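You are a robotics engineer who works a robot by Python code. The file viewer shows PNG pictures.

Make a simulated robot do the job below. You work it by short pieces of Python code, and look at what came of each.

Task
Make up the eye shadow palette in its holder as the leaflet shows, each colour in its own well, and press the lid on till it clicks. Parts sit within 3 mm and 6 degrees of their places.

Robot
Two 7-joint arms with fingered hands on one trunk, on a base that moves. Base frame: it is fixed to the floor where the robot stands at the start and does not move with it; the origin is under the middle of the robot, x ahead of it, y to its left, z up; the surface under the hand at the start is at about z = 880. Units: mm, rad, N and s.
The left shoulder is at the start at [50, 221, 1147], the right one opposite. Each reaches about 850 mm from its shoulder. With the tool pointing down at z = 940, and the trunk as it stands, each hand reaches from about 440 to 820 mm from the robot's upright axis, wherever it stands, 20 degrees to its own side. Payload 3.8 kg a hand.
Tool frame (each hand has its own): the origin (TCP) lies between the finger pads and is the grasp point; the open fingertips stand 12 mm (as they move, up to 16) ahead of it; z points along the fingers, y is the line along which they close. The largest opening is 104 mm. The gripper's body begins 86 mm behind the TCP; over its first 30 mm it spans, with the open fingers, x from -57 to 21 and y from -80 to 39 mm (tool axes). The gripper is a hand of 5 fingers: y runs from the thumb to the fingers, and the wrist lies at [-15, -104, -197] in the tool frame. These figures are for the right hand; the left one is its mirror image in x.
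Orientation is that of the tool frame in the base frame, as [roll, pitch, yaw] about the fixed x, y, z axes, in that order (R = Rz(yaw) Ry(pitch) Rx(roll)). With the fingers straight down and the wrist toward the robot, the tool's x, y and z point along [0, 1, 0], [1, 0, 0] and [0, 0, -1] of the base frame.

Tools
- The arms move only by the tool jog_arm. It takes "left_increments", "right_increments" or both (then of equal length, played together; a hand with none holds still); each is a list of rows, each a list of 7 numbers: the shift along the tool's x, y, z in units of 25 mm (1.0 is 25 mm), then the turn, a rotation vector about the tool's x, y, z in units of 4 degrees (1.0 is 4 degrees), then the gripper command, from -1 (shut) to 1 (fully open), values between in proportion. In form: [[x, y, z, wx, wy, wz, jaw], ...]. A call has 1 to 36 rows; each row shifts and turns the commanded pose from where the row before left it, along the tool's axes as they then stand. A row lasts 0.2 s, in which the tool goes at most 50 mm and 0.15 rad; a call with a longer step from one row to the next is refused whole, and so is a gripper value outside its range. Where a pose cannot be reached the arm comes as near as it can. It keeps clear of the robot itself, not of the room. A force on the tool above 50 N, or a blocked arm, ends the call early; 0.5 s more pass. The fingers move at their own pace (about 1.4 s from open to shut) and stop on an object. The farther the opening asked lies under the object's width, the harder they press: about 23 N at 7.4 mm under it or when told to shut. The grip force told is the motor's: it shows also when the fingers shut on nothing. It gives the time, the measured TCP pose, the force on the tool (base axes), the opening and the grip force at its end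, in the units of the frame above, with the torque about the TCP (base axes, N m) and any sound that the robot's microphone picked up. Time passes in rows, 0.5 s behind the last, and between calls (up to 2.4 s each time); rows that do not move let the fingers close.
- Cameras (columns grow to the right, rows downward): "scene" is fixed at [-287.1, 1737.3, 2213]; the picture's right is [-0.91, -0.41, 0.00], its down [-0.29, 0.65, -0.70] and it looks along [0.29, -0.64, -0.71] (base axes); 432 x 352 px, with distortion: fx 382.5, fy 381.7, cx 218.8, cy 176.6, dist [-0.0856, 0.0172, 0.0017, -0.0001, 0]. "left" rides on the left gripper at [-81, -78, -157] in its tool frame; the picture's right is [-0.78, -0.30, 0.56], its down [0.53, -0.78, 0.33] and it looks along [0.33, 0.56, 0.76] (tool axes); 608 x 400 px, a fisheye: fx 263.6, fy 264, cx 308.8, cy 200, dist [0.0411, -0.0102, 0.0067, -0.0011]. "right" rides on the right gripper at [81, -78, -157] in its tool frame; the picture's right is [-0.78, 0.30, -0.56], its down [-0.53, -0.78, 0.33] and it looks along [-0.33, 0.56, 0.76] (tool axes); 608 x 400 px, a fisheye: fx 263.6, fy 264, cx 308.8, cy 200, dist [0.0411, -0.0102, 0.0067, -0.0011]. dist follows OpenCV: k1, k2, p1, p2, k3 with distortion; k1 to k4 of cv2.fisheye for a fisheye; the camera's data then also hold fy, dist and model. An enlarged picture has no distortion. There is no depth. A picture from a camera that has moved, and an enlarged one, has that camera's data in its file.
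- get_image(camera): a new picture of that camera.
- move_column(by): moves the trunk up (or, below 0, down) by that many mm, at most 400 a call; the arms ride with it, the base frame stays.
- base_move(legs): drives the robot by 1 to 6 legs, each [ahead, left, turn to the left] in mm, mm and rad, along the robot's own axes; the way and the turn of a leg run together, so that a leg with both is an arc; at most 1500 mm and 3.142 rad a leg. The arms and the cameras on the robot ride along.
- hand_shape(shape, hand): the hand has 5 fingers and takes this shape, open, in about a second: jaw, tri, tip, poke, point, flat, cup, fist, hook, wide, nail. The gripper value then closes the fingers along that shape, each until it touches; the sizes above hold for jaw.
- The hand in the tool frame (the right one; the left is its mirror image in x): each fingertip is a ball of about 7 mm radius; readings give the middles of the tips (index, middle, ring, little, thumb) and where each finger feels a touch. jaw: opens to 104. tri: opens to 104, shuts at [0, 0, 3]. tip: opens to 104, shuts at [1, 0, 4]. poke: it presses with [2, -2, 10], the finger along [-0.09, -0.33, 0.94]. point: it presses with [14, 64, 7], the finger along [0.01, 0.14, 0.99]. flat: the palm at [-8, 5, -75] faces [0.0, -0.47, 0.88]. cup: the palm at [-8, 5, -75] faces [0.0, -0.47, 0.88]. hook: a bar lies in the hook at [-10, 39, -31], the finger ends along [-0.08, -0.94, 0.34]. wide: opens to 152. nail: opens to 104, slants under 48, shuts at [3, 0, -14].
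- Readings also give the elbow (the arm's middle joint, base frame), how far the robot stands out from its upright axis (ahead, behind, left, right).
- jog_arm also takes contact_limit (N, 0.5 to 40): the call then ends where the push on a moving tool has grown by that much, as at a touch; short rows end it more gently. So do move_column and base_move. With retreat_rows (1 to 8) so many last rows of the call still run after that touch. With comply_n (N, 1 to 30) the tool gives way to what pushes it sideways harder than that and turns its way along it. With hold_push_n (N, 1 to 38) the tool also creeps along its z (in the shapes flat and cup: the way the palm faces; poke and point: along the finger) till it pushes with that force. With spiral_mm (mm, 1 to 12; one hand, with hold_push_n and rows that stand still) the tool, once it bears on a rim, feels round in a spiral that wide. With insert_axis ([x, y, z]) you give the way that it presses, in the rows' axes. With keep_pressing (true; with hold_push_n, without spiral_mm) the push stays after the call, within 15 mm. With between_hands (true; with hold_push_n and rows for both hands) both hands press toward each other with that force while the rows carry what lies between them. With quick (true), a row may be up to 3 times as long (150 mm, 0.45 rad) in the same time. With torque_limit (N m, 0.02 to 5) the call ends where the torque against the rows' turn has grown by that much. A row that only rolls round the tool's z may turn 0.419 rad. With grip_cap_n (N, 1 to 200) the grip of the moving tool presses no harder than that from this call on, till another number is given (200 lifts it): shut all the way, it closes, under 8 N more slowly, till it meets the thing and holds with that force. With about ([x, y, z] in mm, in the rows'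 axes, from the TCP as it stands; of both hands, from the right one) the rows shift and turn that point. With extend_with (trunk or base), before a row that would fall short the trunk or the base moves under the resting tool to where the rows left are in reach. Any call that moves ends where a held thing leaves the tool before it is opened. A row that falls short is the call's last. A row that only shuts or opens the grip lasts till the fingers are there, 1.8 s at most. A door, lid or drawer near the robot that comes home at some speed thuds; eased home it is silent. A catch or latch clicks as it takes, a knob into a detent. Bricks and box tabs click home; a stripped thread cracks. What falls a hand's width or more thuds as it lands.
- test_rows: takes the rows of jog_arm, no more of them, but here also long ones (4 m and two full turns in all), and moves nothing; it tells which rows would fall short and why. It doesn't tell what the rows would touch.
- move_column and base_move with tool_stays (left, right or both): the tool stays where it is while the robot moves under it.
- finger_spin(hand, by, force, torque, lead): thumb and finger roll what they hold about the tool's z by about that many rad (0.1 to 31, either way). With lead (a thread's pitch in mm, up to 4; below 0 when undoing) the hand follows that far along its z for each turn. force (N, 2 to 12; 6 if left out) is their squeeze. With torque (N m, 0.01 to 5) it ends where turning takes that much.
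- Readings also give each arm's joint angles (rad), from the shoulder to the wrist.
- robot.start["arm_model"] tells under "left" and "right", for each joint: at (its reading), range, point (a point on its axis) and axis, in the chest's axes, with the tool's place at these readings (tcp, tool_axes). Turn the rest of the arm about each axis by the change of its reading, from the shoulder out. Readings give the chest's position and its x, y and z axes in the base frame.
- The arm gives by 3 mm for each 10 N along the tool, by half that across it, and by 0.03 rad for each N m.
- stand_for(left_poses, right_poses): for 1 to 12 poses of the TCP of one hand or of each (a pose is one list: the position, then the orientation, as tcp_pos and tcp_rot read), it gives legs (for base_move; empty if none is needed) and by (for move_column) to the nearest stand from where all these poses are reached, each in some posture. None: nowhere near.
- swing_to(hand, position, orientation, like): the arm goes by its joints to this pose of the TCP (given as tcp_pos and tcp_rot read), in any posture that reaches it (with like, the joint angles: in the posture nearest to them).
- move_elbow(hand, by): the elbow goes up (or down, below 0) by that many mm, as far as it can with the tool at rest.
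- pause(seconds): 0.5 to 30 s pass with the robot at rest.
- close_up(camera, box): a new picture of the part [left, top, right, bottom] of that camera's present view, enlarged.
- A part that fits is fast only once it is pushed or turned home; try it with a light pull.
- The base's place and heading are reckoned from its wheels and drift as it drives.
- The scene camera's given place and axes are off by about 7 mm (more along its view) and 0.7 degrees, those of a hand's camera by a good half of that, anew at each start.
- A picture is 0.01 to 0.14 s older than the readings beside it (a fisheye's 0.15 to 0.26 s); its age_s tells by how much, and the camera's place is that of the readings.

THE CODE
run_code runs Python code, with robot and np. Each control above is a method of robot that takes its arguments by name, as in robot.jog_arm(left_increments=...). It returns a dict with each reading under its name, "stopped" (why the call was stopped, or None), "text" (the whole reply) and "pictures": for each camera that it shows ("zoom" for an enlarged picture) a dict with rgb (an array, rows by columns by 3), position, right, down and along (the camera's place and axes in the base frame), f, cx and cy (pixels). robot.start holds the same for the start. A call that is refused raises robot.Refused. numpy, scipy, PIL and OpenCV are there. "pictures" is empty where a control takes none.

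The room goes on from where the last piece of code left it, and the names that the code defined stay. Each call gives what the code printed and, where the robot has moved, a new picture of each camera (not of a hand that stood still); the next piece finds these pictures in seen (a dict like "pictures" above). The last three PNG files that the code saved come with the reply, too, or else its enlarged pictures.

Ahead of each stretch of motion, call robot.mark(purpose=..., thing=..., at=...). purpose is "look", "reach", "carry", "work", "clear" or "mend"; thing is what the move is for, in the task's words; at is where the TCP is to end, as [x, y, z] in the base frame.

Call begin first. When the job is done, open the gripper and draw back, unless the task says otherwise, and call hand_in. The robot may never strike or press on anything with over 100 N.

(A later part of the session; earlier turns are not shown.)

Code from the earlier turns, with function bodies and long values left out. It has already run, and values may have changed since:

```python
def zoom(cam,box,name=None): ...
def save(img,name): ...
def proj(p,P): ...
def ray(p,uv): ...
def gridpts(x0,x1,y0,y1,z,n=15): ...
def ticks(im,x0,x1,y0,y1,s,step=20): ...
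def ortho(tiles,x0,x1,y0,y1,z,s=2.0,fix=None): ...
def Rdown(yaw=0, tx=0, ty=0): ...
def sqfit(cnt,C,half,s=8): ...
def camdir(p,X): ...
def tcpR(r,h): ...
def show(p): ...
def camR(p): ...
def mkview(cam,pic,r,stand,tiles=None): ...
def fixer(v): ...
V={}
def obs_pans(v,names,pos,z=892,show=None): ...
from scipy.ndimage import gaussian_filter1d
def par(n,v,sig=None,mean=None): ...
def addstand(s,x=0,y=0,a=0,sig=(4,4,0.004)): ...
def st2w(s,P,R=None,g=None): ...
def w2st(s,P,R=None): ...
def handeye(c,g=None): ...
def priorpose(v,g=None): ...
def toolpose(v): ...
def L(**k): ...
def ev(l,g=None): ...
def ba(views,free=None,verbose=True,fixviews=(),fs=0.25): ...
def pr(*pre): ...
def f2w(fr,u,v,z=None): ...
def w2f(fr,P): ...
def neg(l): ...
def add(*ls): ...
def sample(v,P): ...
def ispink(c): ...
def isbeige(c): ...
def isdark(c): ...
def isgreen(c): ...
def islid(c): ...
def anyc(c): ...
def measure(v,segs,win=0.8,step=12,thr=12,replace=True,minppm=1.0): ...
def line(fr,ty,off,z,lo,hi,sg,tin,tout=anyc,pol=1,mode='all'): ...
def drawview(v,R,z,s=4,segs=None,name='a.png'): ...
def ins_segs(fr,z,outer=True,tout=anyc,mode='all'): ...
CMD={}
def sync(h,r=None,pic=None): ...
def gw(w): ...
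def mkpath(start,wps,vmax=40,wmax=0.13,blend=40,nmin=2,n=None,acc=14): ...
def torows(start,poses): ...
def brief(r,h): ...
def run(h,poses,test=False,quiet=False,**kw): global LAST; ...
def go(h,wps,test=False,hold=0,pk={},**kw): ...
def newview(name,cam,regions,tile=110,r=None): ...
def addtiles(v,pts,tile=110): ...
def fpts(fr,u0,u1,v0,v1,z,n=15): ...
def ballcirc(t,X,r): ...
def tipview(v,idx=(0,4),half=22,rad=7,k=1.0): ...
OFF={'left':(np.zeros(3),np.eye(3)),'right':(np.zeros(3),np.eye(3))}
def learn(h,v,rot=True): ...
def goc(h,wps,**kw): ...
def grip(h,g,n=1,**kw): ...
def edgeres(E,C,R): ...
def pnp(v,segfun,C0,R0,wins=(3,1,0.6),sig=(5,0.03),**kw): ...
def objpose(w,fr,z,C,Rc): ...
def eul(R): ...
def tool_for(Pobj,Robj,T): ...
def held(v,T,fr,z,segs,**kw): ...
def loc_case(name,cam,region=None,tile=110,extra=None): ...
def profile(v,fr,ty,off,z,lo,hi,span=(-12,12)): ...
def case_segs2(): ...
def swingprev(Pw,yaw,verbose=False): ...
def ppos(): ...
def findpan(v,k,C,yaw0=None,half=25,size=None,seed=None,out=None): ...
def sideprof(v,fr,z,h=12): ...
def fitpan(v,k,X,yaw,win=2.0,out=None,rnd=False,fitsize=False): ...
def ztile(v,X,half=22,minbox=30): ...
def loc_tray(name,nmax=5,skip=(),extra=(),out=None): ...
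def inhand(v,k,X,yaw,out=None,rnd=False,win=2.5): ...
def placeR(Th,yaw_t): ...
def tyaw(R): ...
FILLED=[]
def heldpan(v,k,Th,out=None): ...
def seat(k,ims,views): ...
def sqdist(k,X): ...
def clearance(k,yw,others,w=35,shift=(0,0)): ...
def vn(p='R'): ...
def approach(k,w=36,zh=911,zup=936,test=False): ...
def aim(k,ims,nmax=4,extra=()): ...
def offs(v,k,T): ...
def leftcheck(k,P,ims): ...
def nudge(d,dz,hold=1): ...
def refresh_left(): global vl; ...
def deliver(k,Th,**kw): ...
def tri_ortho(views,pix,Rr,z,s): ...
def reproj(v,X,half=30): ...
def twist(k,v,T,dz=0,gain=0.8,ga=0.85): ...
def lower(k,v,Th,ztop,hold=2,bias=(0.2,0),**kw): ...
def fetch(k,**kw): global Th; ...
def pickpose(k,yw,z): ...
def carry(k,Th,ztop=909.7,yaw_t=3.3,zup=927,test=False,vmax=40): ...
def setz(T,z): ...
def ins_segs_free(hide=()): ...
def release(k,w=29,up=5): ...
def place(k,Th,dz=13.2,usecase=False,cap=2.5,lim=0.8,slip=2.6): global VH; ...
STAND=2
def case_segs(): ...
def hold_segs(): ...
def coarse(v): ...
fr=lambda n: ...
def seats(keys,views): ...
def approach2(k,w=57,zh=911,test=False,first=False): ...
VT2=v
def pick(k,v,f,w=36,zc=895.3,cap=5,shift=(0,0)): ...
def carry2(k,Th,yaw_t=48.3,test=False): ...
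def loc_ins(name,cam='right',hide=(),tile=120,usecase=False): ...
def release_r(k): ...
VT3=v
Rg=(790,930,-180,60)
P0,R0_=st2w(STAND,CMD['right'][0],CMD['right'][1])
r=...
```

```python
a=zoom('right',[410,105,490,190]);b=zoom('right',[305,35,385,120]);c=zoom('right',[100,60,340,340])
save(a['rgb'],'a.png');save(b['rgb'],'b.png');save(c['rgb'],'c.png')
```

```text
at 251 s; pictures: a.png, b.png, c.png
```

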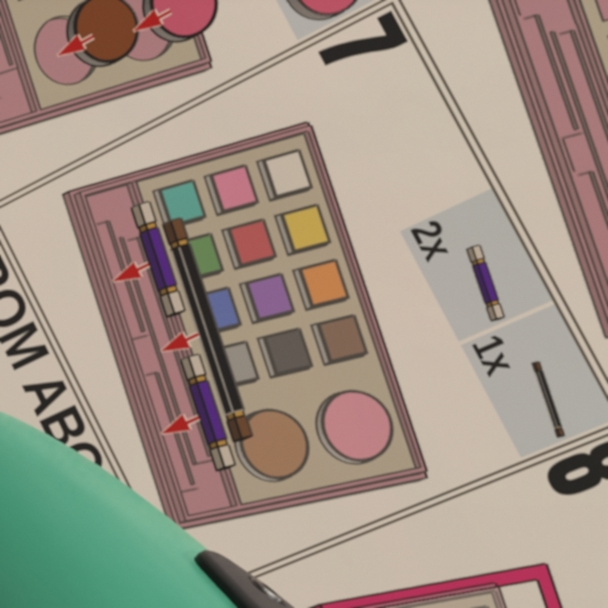

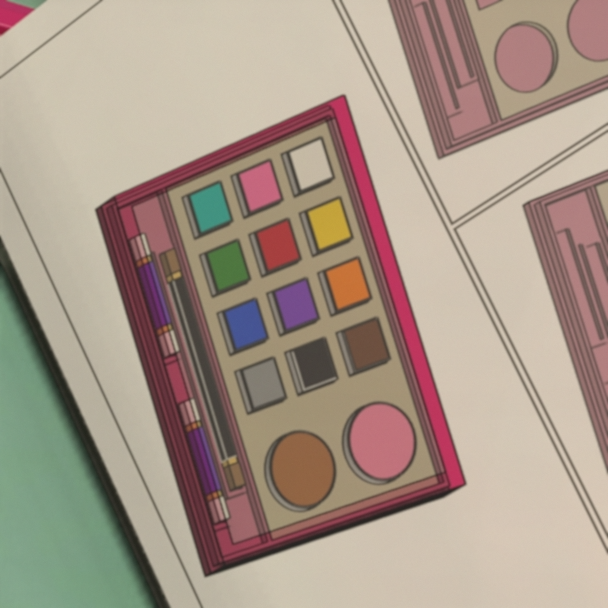

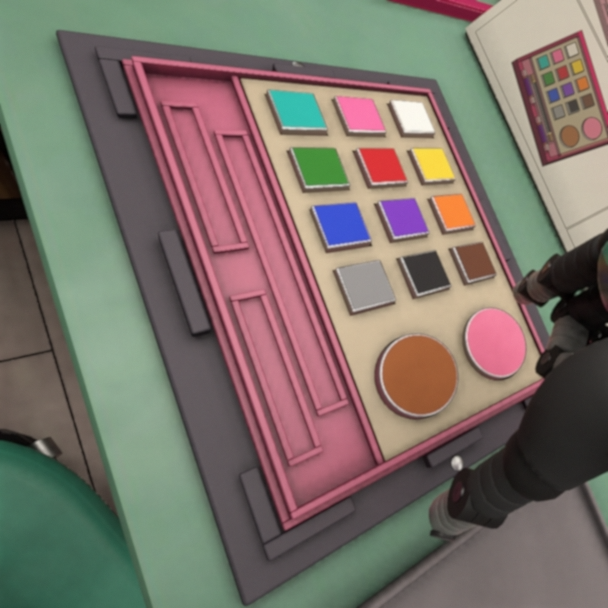

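```python
v=loc_ins(vn());VS=v
ba([k for k in V if V[k] is v],free=['case_x','case_y','case_a'])
pr('case_','hold_')
drawview(v,(455,560,140,400),891.8,4,segs=case_segs2(),name='a.png')
for s in case_segs2(): print(s[:9])
```

```text
loc 228 across 59 0.043 [-0.14 -0.4  -0.63] [0.17 0.02 0.07]
R81 prior [-0.58  0.08 -0.82  2.56  0.51  1.09] pts 0  edges 228 0.052 sdC [0.1  0.13 0.1 ]
case_x=554.29(0.04)  case_y=270.45(0.06)  case_a=3.32d(0.03)  hold_x=553.70(0.00)  hold_y=270.14(0.00)  hold_a=3.29d(0.00)
('hold', 0, {'cPU': 1, 'cPu0': 1}, {}, {}, {'zp': 1}, -130, 130, 1)
('hold', 1, {}, {'cPV': 1, 'cPv0': 1}, {}, {'zp': 1}, -100, 100, 1)
('case', 0, {'cWU': 1}, {}, {}, {'zw': 1}, -108, 108, 1)
('case', 1, {}, {'cWV': 1}, {}, {'zw': 1}, -80, 80, 1)
('case', 0, {'cWU': 1, 'cWt': -1}, {}, {}, {'zw': 1}, -108, 108, -1)
('case', 1, {}, {'cWV': 1, 'cWt': -1}, {}, {'zw': 1}, -80, 80, -1)
('case', 0, {'cOU': 1}, {}, {}, {'zo': 1}, -108, 108, 1)
('case', 1, {}, {'cOV': 1}, {}, {'zo': 1}, -80, 80, 1)
('case', 1, {}, {'cLv': 1}, {}, {'zs': 1}, np.float64(-59.89726597181967), np.float64(-47.26344933717475), 1)
('case', 1, {}, {'cLv': 1, 'cSt': -1}, {}, {'zs': 1}, np.float64(-57.39726597181967), np.float64(-49.76344933717475), -1)
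('case', 0, {'cSf': 1}, {}, {}, {'zs': 1}, np.float64(15.522904961446736), np.float64(90.5570026207323), 1)
('case', 0, {'cSf': 1, 'cSt': -1}, {}, {}, {'zs': 1}, np.float64(15.522904961446736), np.float64(90.5570026207323), -1)
('case', 0, {'cSn': 1, 'cSt': 1}, {}, {}, {'zs': 1}, np.float64(15.522904961446736), np.float64(90.5570026207323), 1)
('case', 1, {}, {'cSv1': 1}, {}, {'zs': 1}, np.float64(-77.90686662016142), np.float64(-65.2444694316338), 1)
('case', 1, {}, {'cSv0': 1}, {}, {'zs': 1}, np.float64(-77.90686662016142), np.float64(-65.2444694316338), -1)
('case', 1, {}, {'cSv1': 1, 'cSt': -1}, {}, {'zs': 1}, np.float64(-75.40686662016142), np.float64(-67.7444694316338), -1)
('case', 1, {}, {'cSv0': 1, 'cSt': 1}, {}, {'zs': 1}, np.float64(-75.40686662016142), np.float64(-67.7444694316338), 1)
('hold', 0, {'cPU': -1, 'cPu0': 1}, {}, {}, {'zp': 1}, -130, 130, -1)
('hold', 1, {}, {'cPV': -1, 'cPv0': 1}, {}, {'zp': 1}, -100, 100, -1)
('case', 0, {'cWU': -1}, {}, {}, {'zw': 1}, -108, 108, -1)
('case', 1, {}, {'cWV': -1}, {}, {'zw': 1}, -80, 80, -1)
('case', 0, {'cWU': -1, 'cWt': 1}, {}, {}, {'zw': 1}, -108, 108, 1)
('case', 1, {}, {'cWV': -1, 'cWt': 1}, {}, {'zw': 1}, -80, 80, 1)
('case', 0, {'cOU': -1}, {}, {}, {'zo': 1}, -108, 108, -1)
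('case', 1, {}, {'cOV': -1}, {}, {'zo': 1}, -80, 80, -1)
('case', 0, {'cD': 1, 'cDt': -0.5}, {}, {}, {'zd': 1}, -105, 105, -1)
('case', 1, {}, {'cLv': -1}, {}, {'zs': 1}, np.float64(-59.89726597181967), np.float64(-47.26344933717475), -1)
('case', 1, {}, {'cLv': -1, 'cSt': 1}, {}, {'zs': 1}, np.float64(-57.39726597181967), np.float64(-49.76344933717475), 1)
('case', 0, {'cSf': 1}, {}, {}, {'zs': 1}, np.float64(-90.5570026207323), np.float64(-15.522904961446736), 1)
('case', 0, {'cSf': 1, 'cSt': -1}, {}, {}, {'zs': 1}, np.float64(-90.5570026207323), np.float64(-15.522904961446736), -1)
('case', 0, {'cSn': 1, 'cSt': 1}, {}, {}, {'zs': 1}, np.float64(-90.5570026207323), np.float64(-15.522904961446736), 1)
('case', 1, {}, {'cSv1': -1}, {}, {'zs': 1}, np.float64(-77.90686662016142), np.float64(-65.2444694316338), -1)
('case', 1, {}, {'cSv0': -1}, {}, {'zs': 1}, np.float64(-77.90686662016142), np.float64(-65.2444694316338), 1)
('case', 1, {}, {'cSv1': -1, 'cSt': 1}, {}, {'zs': 1}, np.float64(-75.40686662016142), np.float64(-67.7444694316338), 1)
('case', 1, {}, {'cSv0': -1, 'cSt': -1}, {}, {'zs': 1}, np.float64(-75.40686662016142), np.float64(-67.7444694316338), -1)
('case', 0, {'cLf': 1, 'cSt': -1}, {}, {}, {'zs': 1}, -74, 74, -1)
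('case', 0, {'cLn': 1}, {}, {}, {'zs': 1}, -74, 74, -1)
('case', 0, {'cLn': 1, 'cSt': 1}, {}, {}, {'zs': 1}, -74, 74, 1)
at 253 s; pictures: a.png
```

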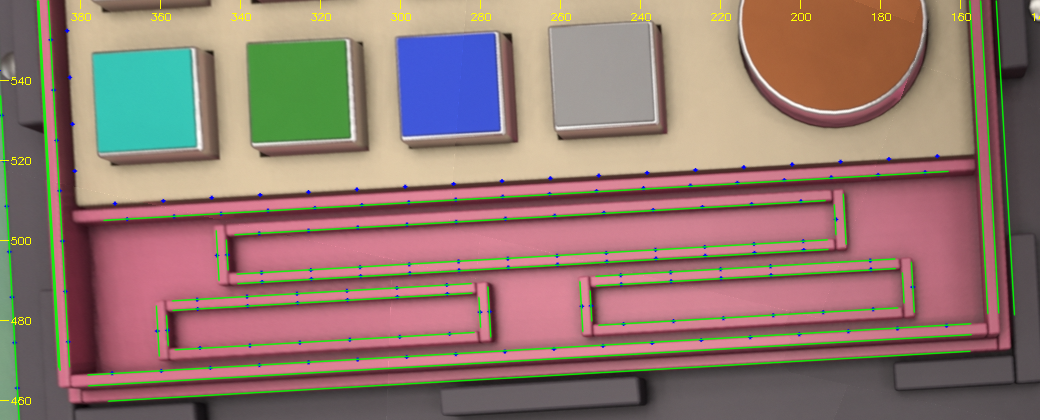

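```python
r=go('right',[((670,30,950),Rdown(25),0.2),((830,-60,940),Rdown(3),gw(24)),((881.6,-65.3,912),Rdown(0),gw(19))],hold=2)
v=newview(vn(),'right',[gridpts(820,925,-165,-10,887)],tile=70);VA1=v
P,R=toolpose(v);print(P,tyaw(R),v['tips'])
fx=fixer(v);c=proj(fx(v['pic']),P)
z1=zoom('right',[c[0]-50,c[1]-50,c[0]+50,c[1]+50]);save(np.clip((z1['rgb']/255.)**0.7*255,0,255).astype(np.uint8),'a.png')
save(tipview(v),'b.png')
```

```text
right t 258.8 stopped: None | tcp [884.9, -67.5, 912.7] [-3.141, -0.001, 1.577] cmd [883.58 -65.76 912.  ] F [-0.3, 0.9, -0.4] w 19.1 grip 0.1
   tips [3.0, 17.1, -13.3] [2.3, -17.2, -15.7] q [1.276, 0.953, -1.038, 1.372, 0.871, -1.187, 0.742] elbow [507.8, -268.4, 1078.4] chest [151.2, 73.3, 1153.0]
    {'left_mean force': [-0.2, -0.04, 0.08], 'right_mean force': [0.37, 0.08, 0.03], "right joints allow a turn about the tool's z of": [1.396, -1.396]}
[883.07 -66.87 911.89] 0.23144385795149364 [[  3.   17.1 -13.3]
 [ -8.8  -3.6 -46. ]
 [-24.9  -7.2 -55.2]
 [-36.   -7.7 -62. ]
 [  2.3 -17.2 -15.7]]
at 259 s; pictures: scene, right, a.png, b.png
```

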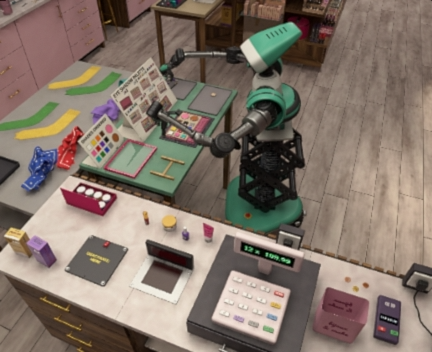

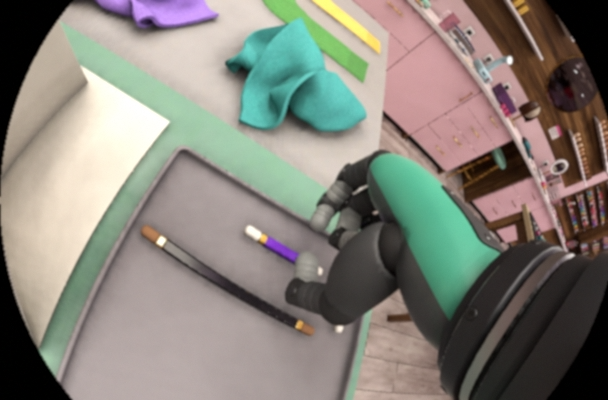

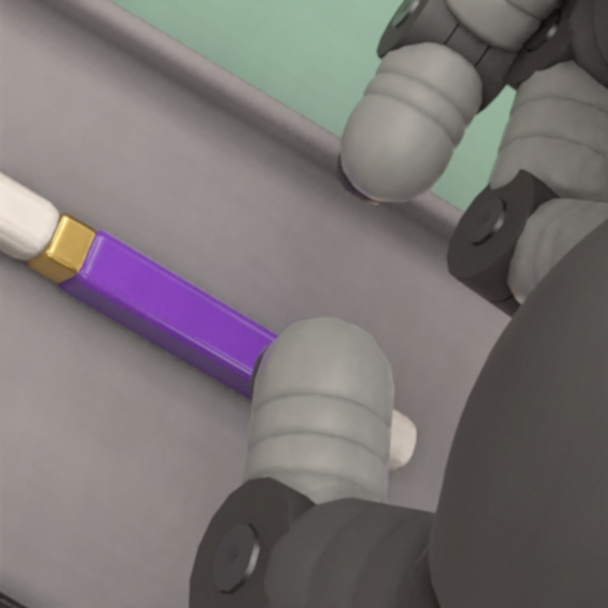

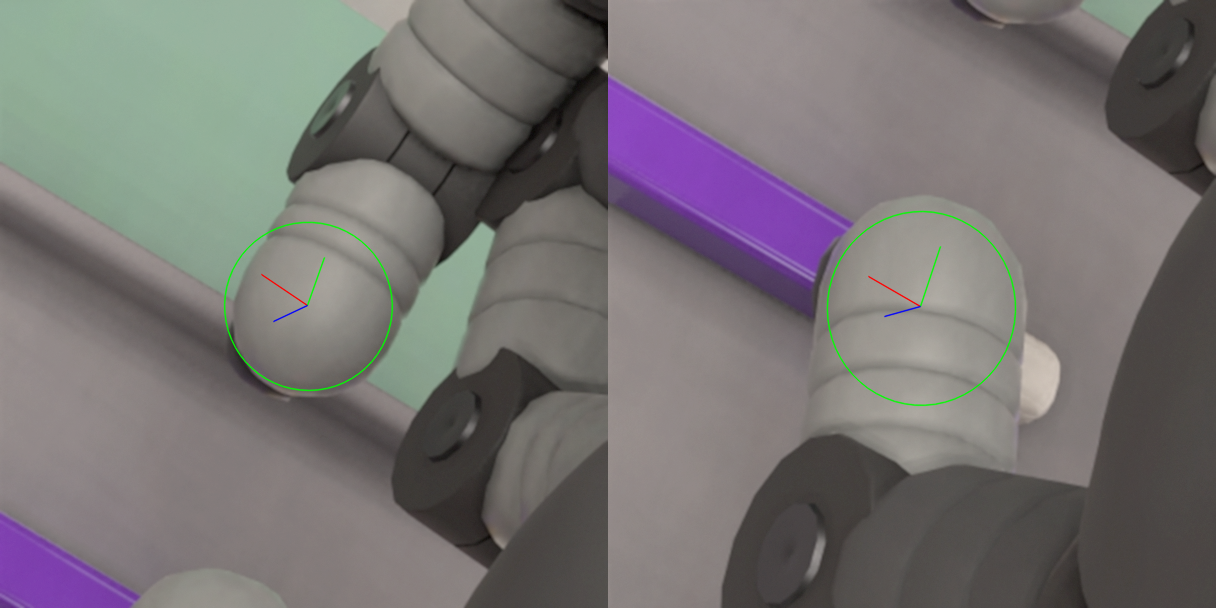

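```python
ztile(v,(881.6,-50,887),half=26)
ztile(v,(838,10,887),half=30)
def barsil(v,X,ax,ts,test,z=887.2,span=12):
    """silhouette points of a coloured bar: returns list of (side, ray-point on plane z)"""
    ax=np.array(ax,float);n=np.array([ax[1],-ax[0],0.]);out=[]
    for t in ts:
        ss=np.arange(-span,span,0.05)
        P=np.array([X[0],X[1],z])+ss[None,:,None]*n+(t+np.linspace(-1,1,7))[:,None,None]*ax
        im,ppm=sample(v,P)
        if im is None: continue
        pf=gaussian_filter1d(im.mean(0),1.5,axis=0);s=test(pf)
        m=np.where(s>0.5*np.percentile(s[len(s)//2-60:len(s)//2+60],30))[0]
        if len(m)<60: continue
        out.append((t,ss[m[0]],ss[m[-1]]))
    return np.array(out)
purp=lambda p:(p[:,2]-p[:,1])/(p.sum(1)+20)
for k in ['R0','R71',[k for k in V if V[k] is v][0]]:
    w=V[k];o=barsil(w,(881.6,-65.3),(0,1,0),np.arange(-15,19,3.),purp)
    print(k,w['C'],'tan',(881.6-w['C'][0])/(w['C'][2]-887.2));print(np.c_[o,o[:,2]-o[:,1],(o[:,2]+o[:,1])/2])
Rg=(800,925,-150,50)
im=ortho(v['tiles'],*Rg,887.2,5,fixer(v));save(ticks(im,*Rg,5,10),'a.png')
```

```text
R0 [ 478.74   -5.91 1271.82] tan 1.0474239701703085
[[-15.    -7.4    6.75  14.15  -0.32]
 [-12.    -7.35   6.8   14.15  -0.27]
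 [ -9.    -7.35   6.8   14.15  -0.27]
 [ -6.    -7.4    6.85  14.25  -0.27]
 [ -3.    -7.35   6.85  14.2   -0.25]
 [  0.    -7.4    6.85  14.25  -0.27]
 [  3.    -7.4    6.85  14.25  -0.27]
 [  6.    -7.4    6.9   14.3   -0.25]
 [  9.    -7.45   6.9   14.35  -0.27]
 [ 12.    -7.45   6.9   14.35  -0.27]
 [ 15.    -7.4    6.9   14.3   -0.25]
 [ 18.    -7.4    6.9   14.3   -0.25]]
R71 [ 661.57  -77.69 1067.87] tan 1.217836522356797
[[ -6.   -12.    11.95  23.95  -0.02]
 [ -3.    -7.65   8.4   16.05   0.38]
 [  0.    -7.45   8.2   15.65   0.38]
 [  3.    -7.45   8.2   15.65   0.38]
 [  6.    -7.45   8.25  15.7    0.4 ]
 [  9.    -7.45   8.3   15.75   0.43]
 [ 12.    -7.4    8.3   15.7    0.45]
 [ 15.    -7.4    8.3   15.7    0.45]
 [ 18.    -7.3    8.35  15.65   0.53]]
R82 [ 804.     12.87 1070.47] tan 0.42340220512471516
[[-12.   -12.    11.95  23.95  -0.02]
 [ -9.    -4.55   5.7   10.25   0.58]
 [ -6.    -4.45   5.65  10.1    0.6 ]
 [ -3.    -4.45   5.65  10.1    0.6 ]
 [  0.    -4.4    5.65  10.05   0.63]
 [  3.    -4.35   5.6    9.95   0.63]
 [  6.    -4.35   5.6    9.95   0.63]
 [  9.    -4.3    5.65   9.95   0.68]
 [ 12.    -2.7    5.65   8.35   1.48]
 [ 15.    -4.25   5.65   9.9    0.7 ]
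 [ 18.    -4.4    5.7   10.1    0.65]]
at 259 s; pictures: a.png
```

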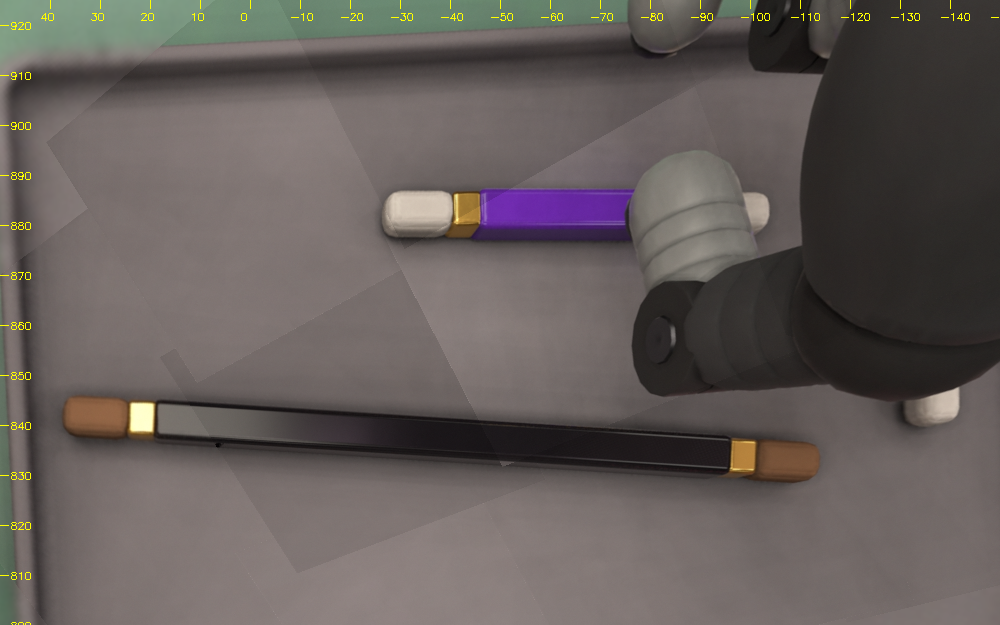

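```python
P,R=toolpose(v);t=fixer(v)(z1)
def ontool(t,uv,P,R,ax,val):
    d=R.T@ray(t,np.array(uv,float));c=R.T@(t['position']-P);return c+d*(val-c[ax])/d[ax]
for nm,uv,x in [('thumb knuckle',(233,558),2.3+9),('index knuckle',(403,12),3+8),('index nail',(375,202),3),('index nail2',(345,180),6)]:
    print(nm,[np.round(ontool(t,uv,P,R,0,x+dx),1) for dx in(-1.5,0,1.5)])
c=proj(fixer(v)(v['pic']),P+R@v['tips'][0]);z2=zoom('right',[c[0]-16,c[1]-10,c[0]+12,c[1]+18]);save(np.clip((z2['rgb']/255.)**0.7*255,0,255).astype(np.uint8),'a.png')
```

```text
thumb knuckle [array([  9.8, -39.8, -22.5]), array([ 11.3, -40.6, -25.4]), array([ 12.8, -41.5, -28.3])]
index knuckle [array([  9.5,  31.5, -17.7]), array([ 11. ,  29.1, -20.7]), array([ 12.5,  26.8, -23.7])]
index nail [array([  1.5,   9.4, -11.7]), array([  3. ,   7.7, -14.5]), array([  4.5,   6.1, -17.3])]
index nail2 [array([ 4.5, 12. , -7.9]), array([  6. ,  10.2, -10.9]), array([  7.5,   8.4, -13.9])]
at 259 s; pictures: a.png
```

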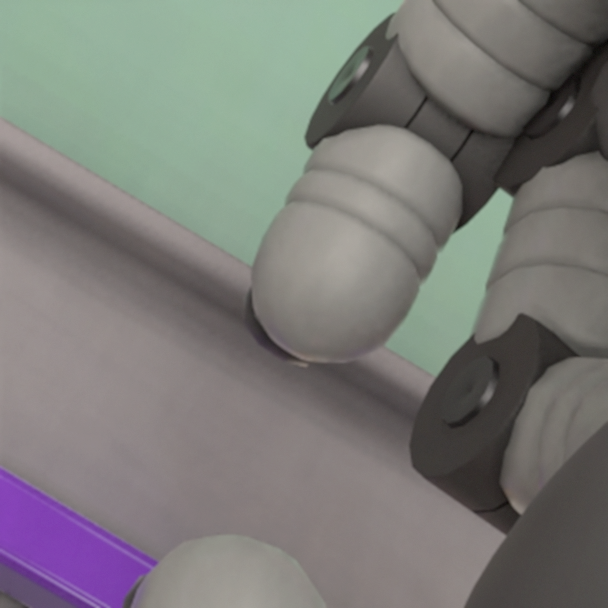

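```python
learn('right',v,rot=False)
robot.mark(purpose='reach',thing='applicator',at=[882,-68,878])
r=goc('right',[((882.2,-67.7,898),Rdown(0),gw(15)),((882.2,-67.7,882),Rdown(0),gw(15))],hold=2,pk=dict(vmax=10,acc=5),contact_limit=4)
def tipzoom(v,half=45,name='a.png',gam=0.7):
    P,R=toolpose(v);X=P+R@(v['tips'][0]+v['tips'][4])/2;c=proj(fixer(v)(v['pic']),X)
    z=zoom(v['cam'],[c[0]-half,c[1]-half,c[0]+half,c[1]+half]);v['tiles'].append(z)
    if name: save(np.clip((z['rgb']/255.)**gam*255,0,255).astype(np.uint8),name)
    return z
v=newview(vn(),'right',[]);z1=tipzoom(v,60);ztile(v,(882,-45,887),half=22)
P,R=toolpose(v);print(P,tyaw(R),[P+R@v['tips'][i] for i in (0,4)])
print(barsil(v,(882.2,-65.1),(0,1,0),np.arange(9,19,3.),purp,z=887.0))
```

```text
right cmd-actual [-1.47  1.57  0.11] [0. 0. 0.]
right t 260.7 stopped: None | tcp [883.7, -68.1, 881.9] [-3.141, -0.001, 1.577] cmd [882.71 -66.59 882.11] F [-0.2, -0.9, 0.2] w 15.7 grip 0.0
   tips [2.7, 15.2, -13.8] [2.4, -14.6, -14.9] q [1.223, 0.948, -1.047, 1.36, 0.846, -1.129, 0.763] elbow [508.0, -270.1, 1072.4] chest [151.1, 73.3, 1153.0]
    {'left_mean force': [-0.16, 0.06, 0.18], 'right_mean force': [-0.52, -0.01, 0.74], "right joints allow a turn about the tool's z of": [1.396, -1.396]}
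[881.92 -67.52 882.24] 0.23144385795149364 [array([897.11, -64.77, 896.03]), array([867.32, -65.19, 897.15])]
[[ 9.   -5.4   5.1 ]
 [12.   -5.4   5.1 ]
 [15.   -5.4   5.15]
 [18.   -5.5   5.2 ]]
at 261 s; pictures: scene, right, a.png
```

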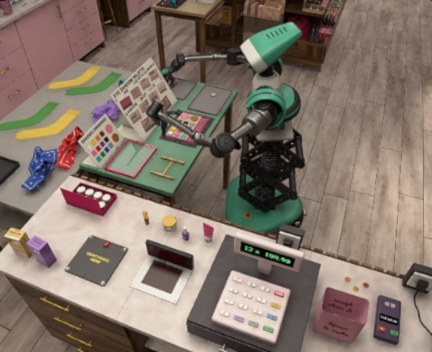

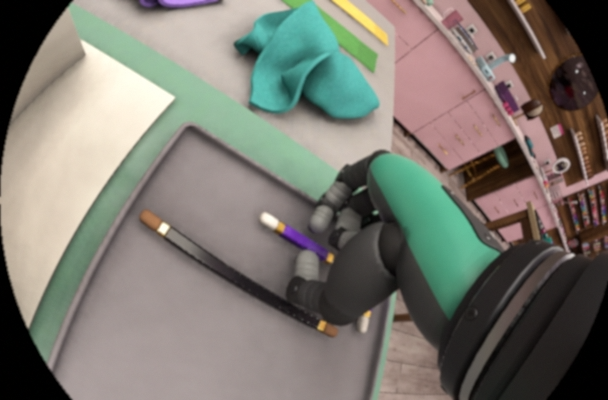

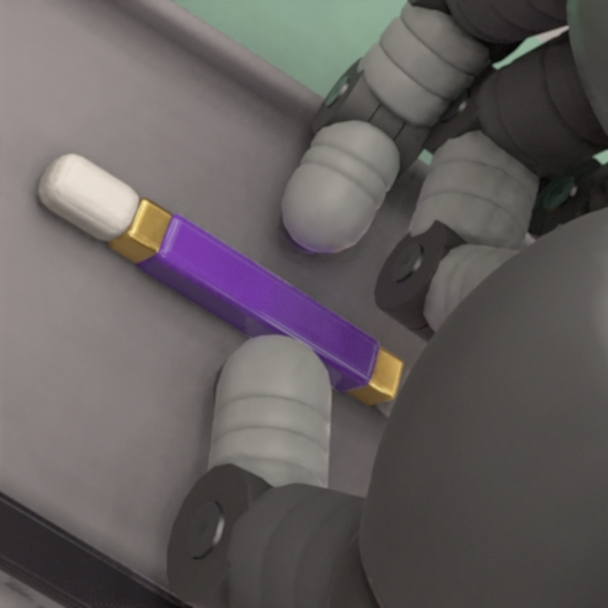

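```python
r=grip('right',gw(15),n=6,hold_push_n=3)
print(r['text'][:1500])
ztcp=r['right_tcp_pos'][2]
if not r['stopped'] and ztcp<880.3:
    r=grip('right',-1,n=6,hold_push_n=3,grip_cap_n=5)
    print([l for l in r['text'].split('\n') if 'touch' in l or 'push' in l])
v=newview(vn(),'right',[]);z1=tipzoom(v,60);P,R=toolpose(v);print(P,tyaw(R),[P+R@v['tips'][i] for i in (0,4)])
```

```text
right t 262.3 stopped: None | tcp [883.7, -67.8, 881.5] [3.137, 0.0, 1.576] cmd [882.71 -66.59 882.11] F [-0.8, 0.3, 2.9] w 15.1 grip 0.0
   tips [2.7, 14.8, -13.4] [2.4, -14.6, -14.9] q [1.22, 0.949, -1.045, 1.361, 0.843, -1.124, 0.764] elbow [508.0, -270.1, 1072.4] chest [150.7, 73.4, 1153.0]
    {'left_mean force': [0.0, -0.46, 0.13], 'right_mean force': [-0.35, -0.07, 2.66], 'right_touch': [[0.2, 33.1, -14.3], None, None, None, None], "right joints allow a turn about the tool's z of": [1.396, -1.396]}
time: 262.3
left_tcp_pos: [529.1, 528.9, 1060.4]
left_tcp_rot: [3.141, -0.002, 0.406]
left_ft_force: [0.5, 0.0, 0.5]
left_mean force: [0.0, -0.46, 0.13]
left_moment: [0.02, 0.01, 0.02]
left_gripper_width: 57.5
left_grip_force: 0.1
left_shape: tip
left_fingertips: [[0.0, 35.4, 3.8], [10.2, -4.0, -47.2], [24.7, -6.8, -55.5], [37.1, -8.1, -61.6], [0.2, -35.6, 3.0]]
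left_joint angles: [1.424, 0.934, -0.777, 1.321, 1.866, -1.792, -1.056]
left_elbow: [214.5, 569.0, 1111.8]
right_tcp_pos: [883.7, -67.8, 881.5]
right_tcp_rot: [3.137, 0.0, 1.576]
right_ft_force: [-0.8, 0.3, 2.9]
right_mean force: [-0.35, -0.07, 2.66]
right_moment: [0.05, -0.13, 0.02]
right_gripper_width: 15.1
right_grip_force: 0.0
right_shape: nail
right_fingertips: [[2.7, 14.8, -13.4], [-8.8, -3.6, -46.0], [-24.9, -7.2, -55.2], [-36.0, -7.7, -62.0], [2.4, -14.6, -14.9]]
right_touch: [[0.2, 33.1, -14.3], -, -, -, -]
right_joint angles: [1.22, 0.949, -1.045, 1.361, 0.843, -1.124, 0.764]
right_elbow: [508.0, -270.1, 1072.4]
right joints allow a turn about the tool's z of: [1.396, -1.396]
trunk travel left (down, up): [-226.0, 230.0]
robot x, y, heading: [140.2, 74.0, 0.348]
stands out: [707.0, 390.0, 514.0, 514.0]
chest position: [150.7, 73.4, 1153.0]
chest axes: [[0.9297, 0.3409, -0.1397], [-0.3443, 0.9389, -0.0003], [0.1311, 0.0483, 0.9902]]
[882.09 -66.84 881.68] 0.17411412189069855 [array([896.82, -64.09, 895.15]), array([867.41, -64.48, 896.51])]
at 262 s; pictures: scene, a.png
```

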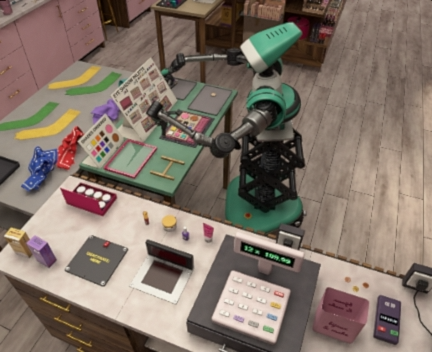

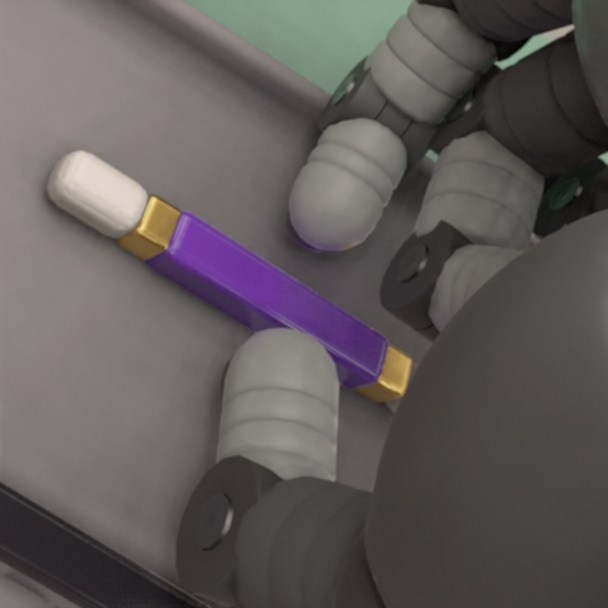

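```python
for i in range(2):
    r=robot.pause(seconds=0.5);LAST=r;print(r.get('right_touch'),r['right_mean force'],r['right_tcp_pos'],r['right_fingertips'][0])
fx=fixer(v);c=proj(fx(v['pic']),np.array([914,-64,893.]));z2=zoom('right',[c[0]-26,c[1]-22,c[0]+18,c[1]+22]);im=np.clip((z2['rgb']/255.)**0.6*255,0,255).astype(np.uint8)
save(im,'a.png')
ztile(v,(914,-35,890),half=18)
import matplotlib; matplotlib.use('Agg'); import matplotlib.pyplot as plt
fig,ax=plt.subplots(figsize=(10,5))
for k in ['R0','R71','R76','R82',[k for k in V if V[k] is v][0]]:
    w=V[k];a=np.radians(3.3);n=np.array([np.cos(a),np.sin(a),0]);tv=np.array([-n[1],n[0],0]);ss=np.arange(-14,14,0.05)
    X=np.array([912,-22,887.2]) if k!='R76' else np.array([909.2,26,887.2])
    im,ppm=sample(w,X+ss[None,:,None]*n+np.linspace(-4,4,9)[:,None,None]*tv)
    if im is None: print(k,'none');continue
    pf=im.mean(0);ax.plot(ss,pf[:,1],label=k+' tan %.2f'%(((X-w['C'])@n)/(w['C'][2]-887.2)))
ax.legend();ax.grid();fig.savefig('b.png')
```

```text
[[0.4, 32.6, -14.2], None, None, None, None] [-0.72, -0.23, 3.34] [883.7, -67.8, 881.6] [2.7, 14.8, -13.4]
[[-0.2, 32.5, -14.4], None, None, None, None] [-0.67, 0.02, 2.85] [883.7, -67.8, 881.6] [2.7, 14.8, -13.4]
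Traceback (most recent call last):
  File "code116", line 6, in <module>
    import matplotlib; matplotlib.use('Agg'); import matplotlib.pyplot as plt
    ^^^^^^^^^^^^^^^^^
ModuleNotFoundError: No module named 'matplotlib'
at 263 s; pictures: scene, a.png
```

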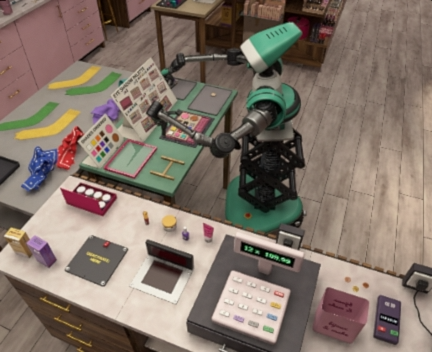

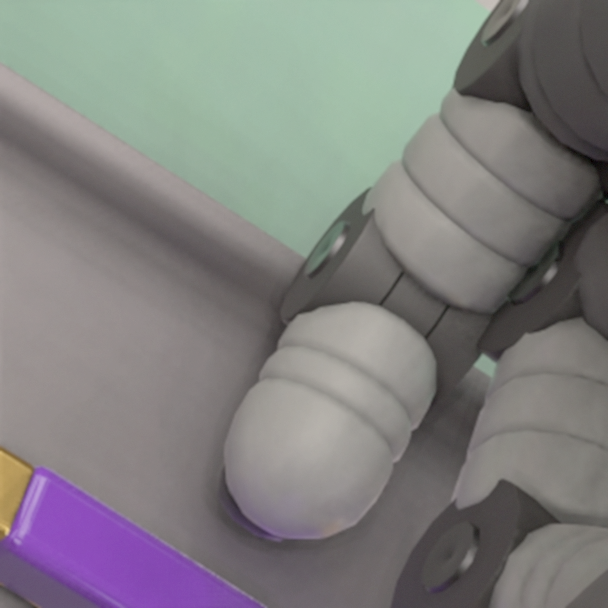

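```python
CMD['right'][0][2]=881.0
robot.mark(purpose='reach',thing='applicator',at=[875,-68,878])
r=goc('right',[((879.0,-67.7,881.5),Rdown(0),gw(10)),((875.2,-67.7,879.6),Rdown(0),gw(10))],hold=1,pk=dict(n=5),contact_limit=5)
if not r['stopped']:
    r=grip('right',gw(10),n=5,hold_push_n=3)
v=newview(vn(),'right',[]);z1=tipzoom(v,60);ztile(v,(878,-45,887),half=22);P,R=toolpose(v);print(P,tyaw(R),[P+R@v['tips'][i] for i in (0,4)])
print(barsil(v,(877,-65.1),(0,1,0),np.arange(9,19,3.),purp,z=887.0))
```

```text
right t 264.7 stopped: None | tcp [876.2, -69.9, 879.4] [-3.141, 0.001, 1.577] cmd [875.71 -66.6  879.71] F [0.8, 0.2, -0.9] w 9.3 grip 0.1
   tips [2.8, 12.9, -12.9] [2.5, -13.2, -14.9] q [1.206, 0.969, -1.045, 1.4, 0.84, -1.131, 0.785] elbow [500.2, -276.3, 1068.9] chest [151.2, 73.3, 1153.0]
    {"right joints allow a turn about the tool's z of": [1.571, -1.396]}
right t 266.2 stopped: None | tcp [875.7, -68.1, 876.5] [3.141, 0.001, 1.577] cmd [875.71 -66.6  879.71] F [0.5, -0.1, 1.8] w 11.0 grip 0.0
   tips [3.3, 12.3, -13.8] [2.1, -13.1, -14.8] q [1.201, 0.967, -1.045, 1.396, 0.836, -1.124, 0.787] elbow [504.4, -275.0, 1071.1] chest [150.9, 73.3, 1153.0]
    {'left_mean force': [-0.22, 0.04, -0.01], 'right_mean force': [0.03, -0.26, 1.95], 'right_touch': [[5.9, 14.9, -6.7], None, None, None, [1.0, -10.3, -7.0]], "right joints allow a turn about the tool's z of": [1.571, -1.396]}
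[874.56 -68.26 876.21] 0.23144385795149136 [array([886.84, -64.9 , 890.02]), array([861.44, -66.2 , 891.  ])]
[[ 9.   -6.5   4.15]
 [12.   -6.5   4.2 ]
 [15.   -6.45  4.2 ]
 [18.   -6.65  4.25]]
at 266 s; pictures: scene, right, a.png
```

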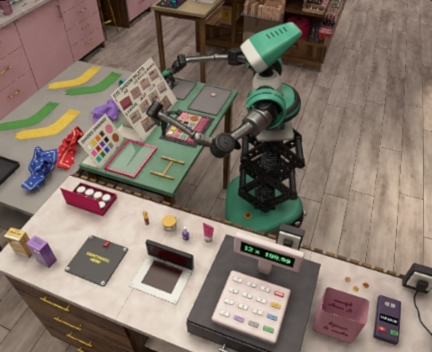

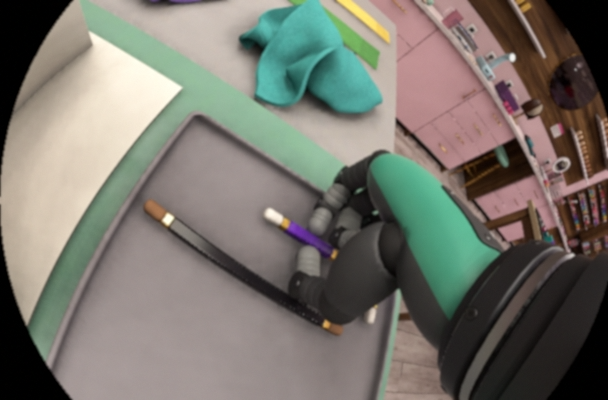

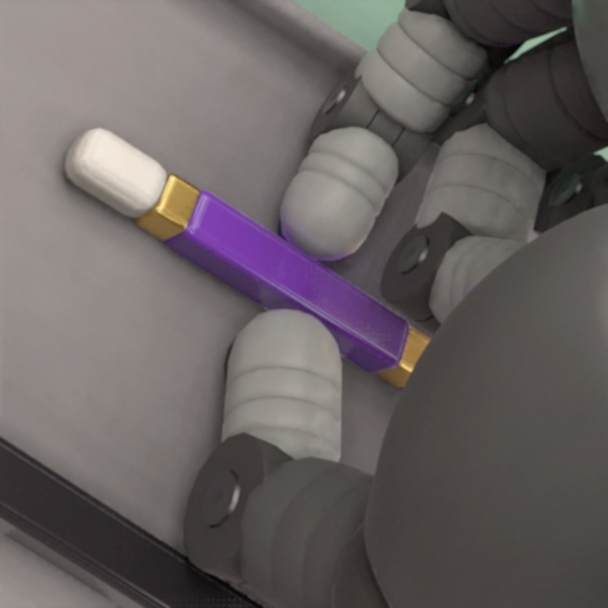

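```python
r=grip('right',-1,n=5,hold_push_n=3,grip_cap_n=5)
CMD['right'][0][2]=875.7
if r['right_grip_force']>3 and r['right_gripper_width']>4:
    robot.mark(purpose='carry',thing='applicator',at=[480,319,890])
    r=goc('right',[((875.2,-67.7,902),Rdown(0),-1)],hold=2,pk=dict(vmax=8,acc=6))
v=newview(vn(),'right',[]);z1=tipzoom(v,70);tipzoom(v,40,None);P,R=toolpose(v);print(P,tyaw(R),[P+R@v['tips'][i] for i in (0,4)])
```

```text
right t 267.8 stopped: None | tcp [875.6, -67.7, 876.2] [3.141, 0.001, 1.577] cmd [875.71 -66.6  879.71] F [0.3, 0.0, 1.9] w 6.2 grip 5.3
   tips [4.4, 8.8, -14.2] [2.6, -10.1, -16.4] q [1.201, 0.967, -1.045, 1.396, 0.836, -1.124, 0.787] elbow [504.4, -275.0, 1071.1] chest [150.9, 73.5, 1153.0]
    {'left_mean force': [-0.04, 0.28, 0.01], 'right_mean force': [0.71, -0.2, 2.81], 'right_touch': [[3.7, 7.5, -11.0], None, None, None, [1.6, -3.7, -15.5]], "right joints allow a turn about the tool's z of": [1.571, -1.396]}
right t 269.3 stopped: None | tcp [877.7, -67.6, 901.0] [-3.141, 0.001, 1.577] cmd [875.71 -66.6  902.11] F [1.0, 1.2, 0.2] w 5.7 grip 5.4
   tips [4.4, 8.8, -14.2] [2.6, -10.1, -16.4] q [1.234, 0.972, -1.025, 1.41, 0.855, -1.178, 0.766] elbow [507.5, -272.4, 1075.3] chest [151.2, 73.3, 1153.0]
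    {'left_mean force': [0.08, 0.11, -0.11], 'right_mean force': [0.06, 0.34, 0.15], 'right_touch': [[3.3, 4.4, -13.1], None, None, None, [1.5, -4.2, -15.6]], "right joints allow a turn about the tool's z of": [1.571, -1.396]}
[875.37 -67.41 900.97] 0.2313759448560407 [array([884.16, -62.96, 915.16]), array([865.27, -64.84, 917.37])]
at 269 s; pictures: scene, right, a.png
```

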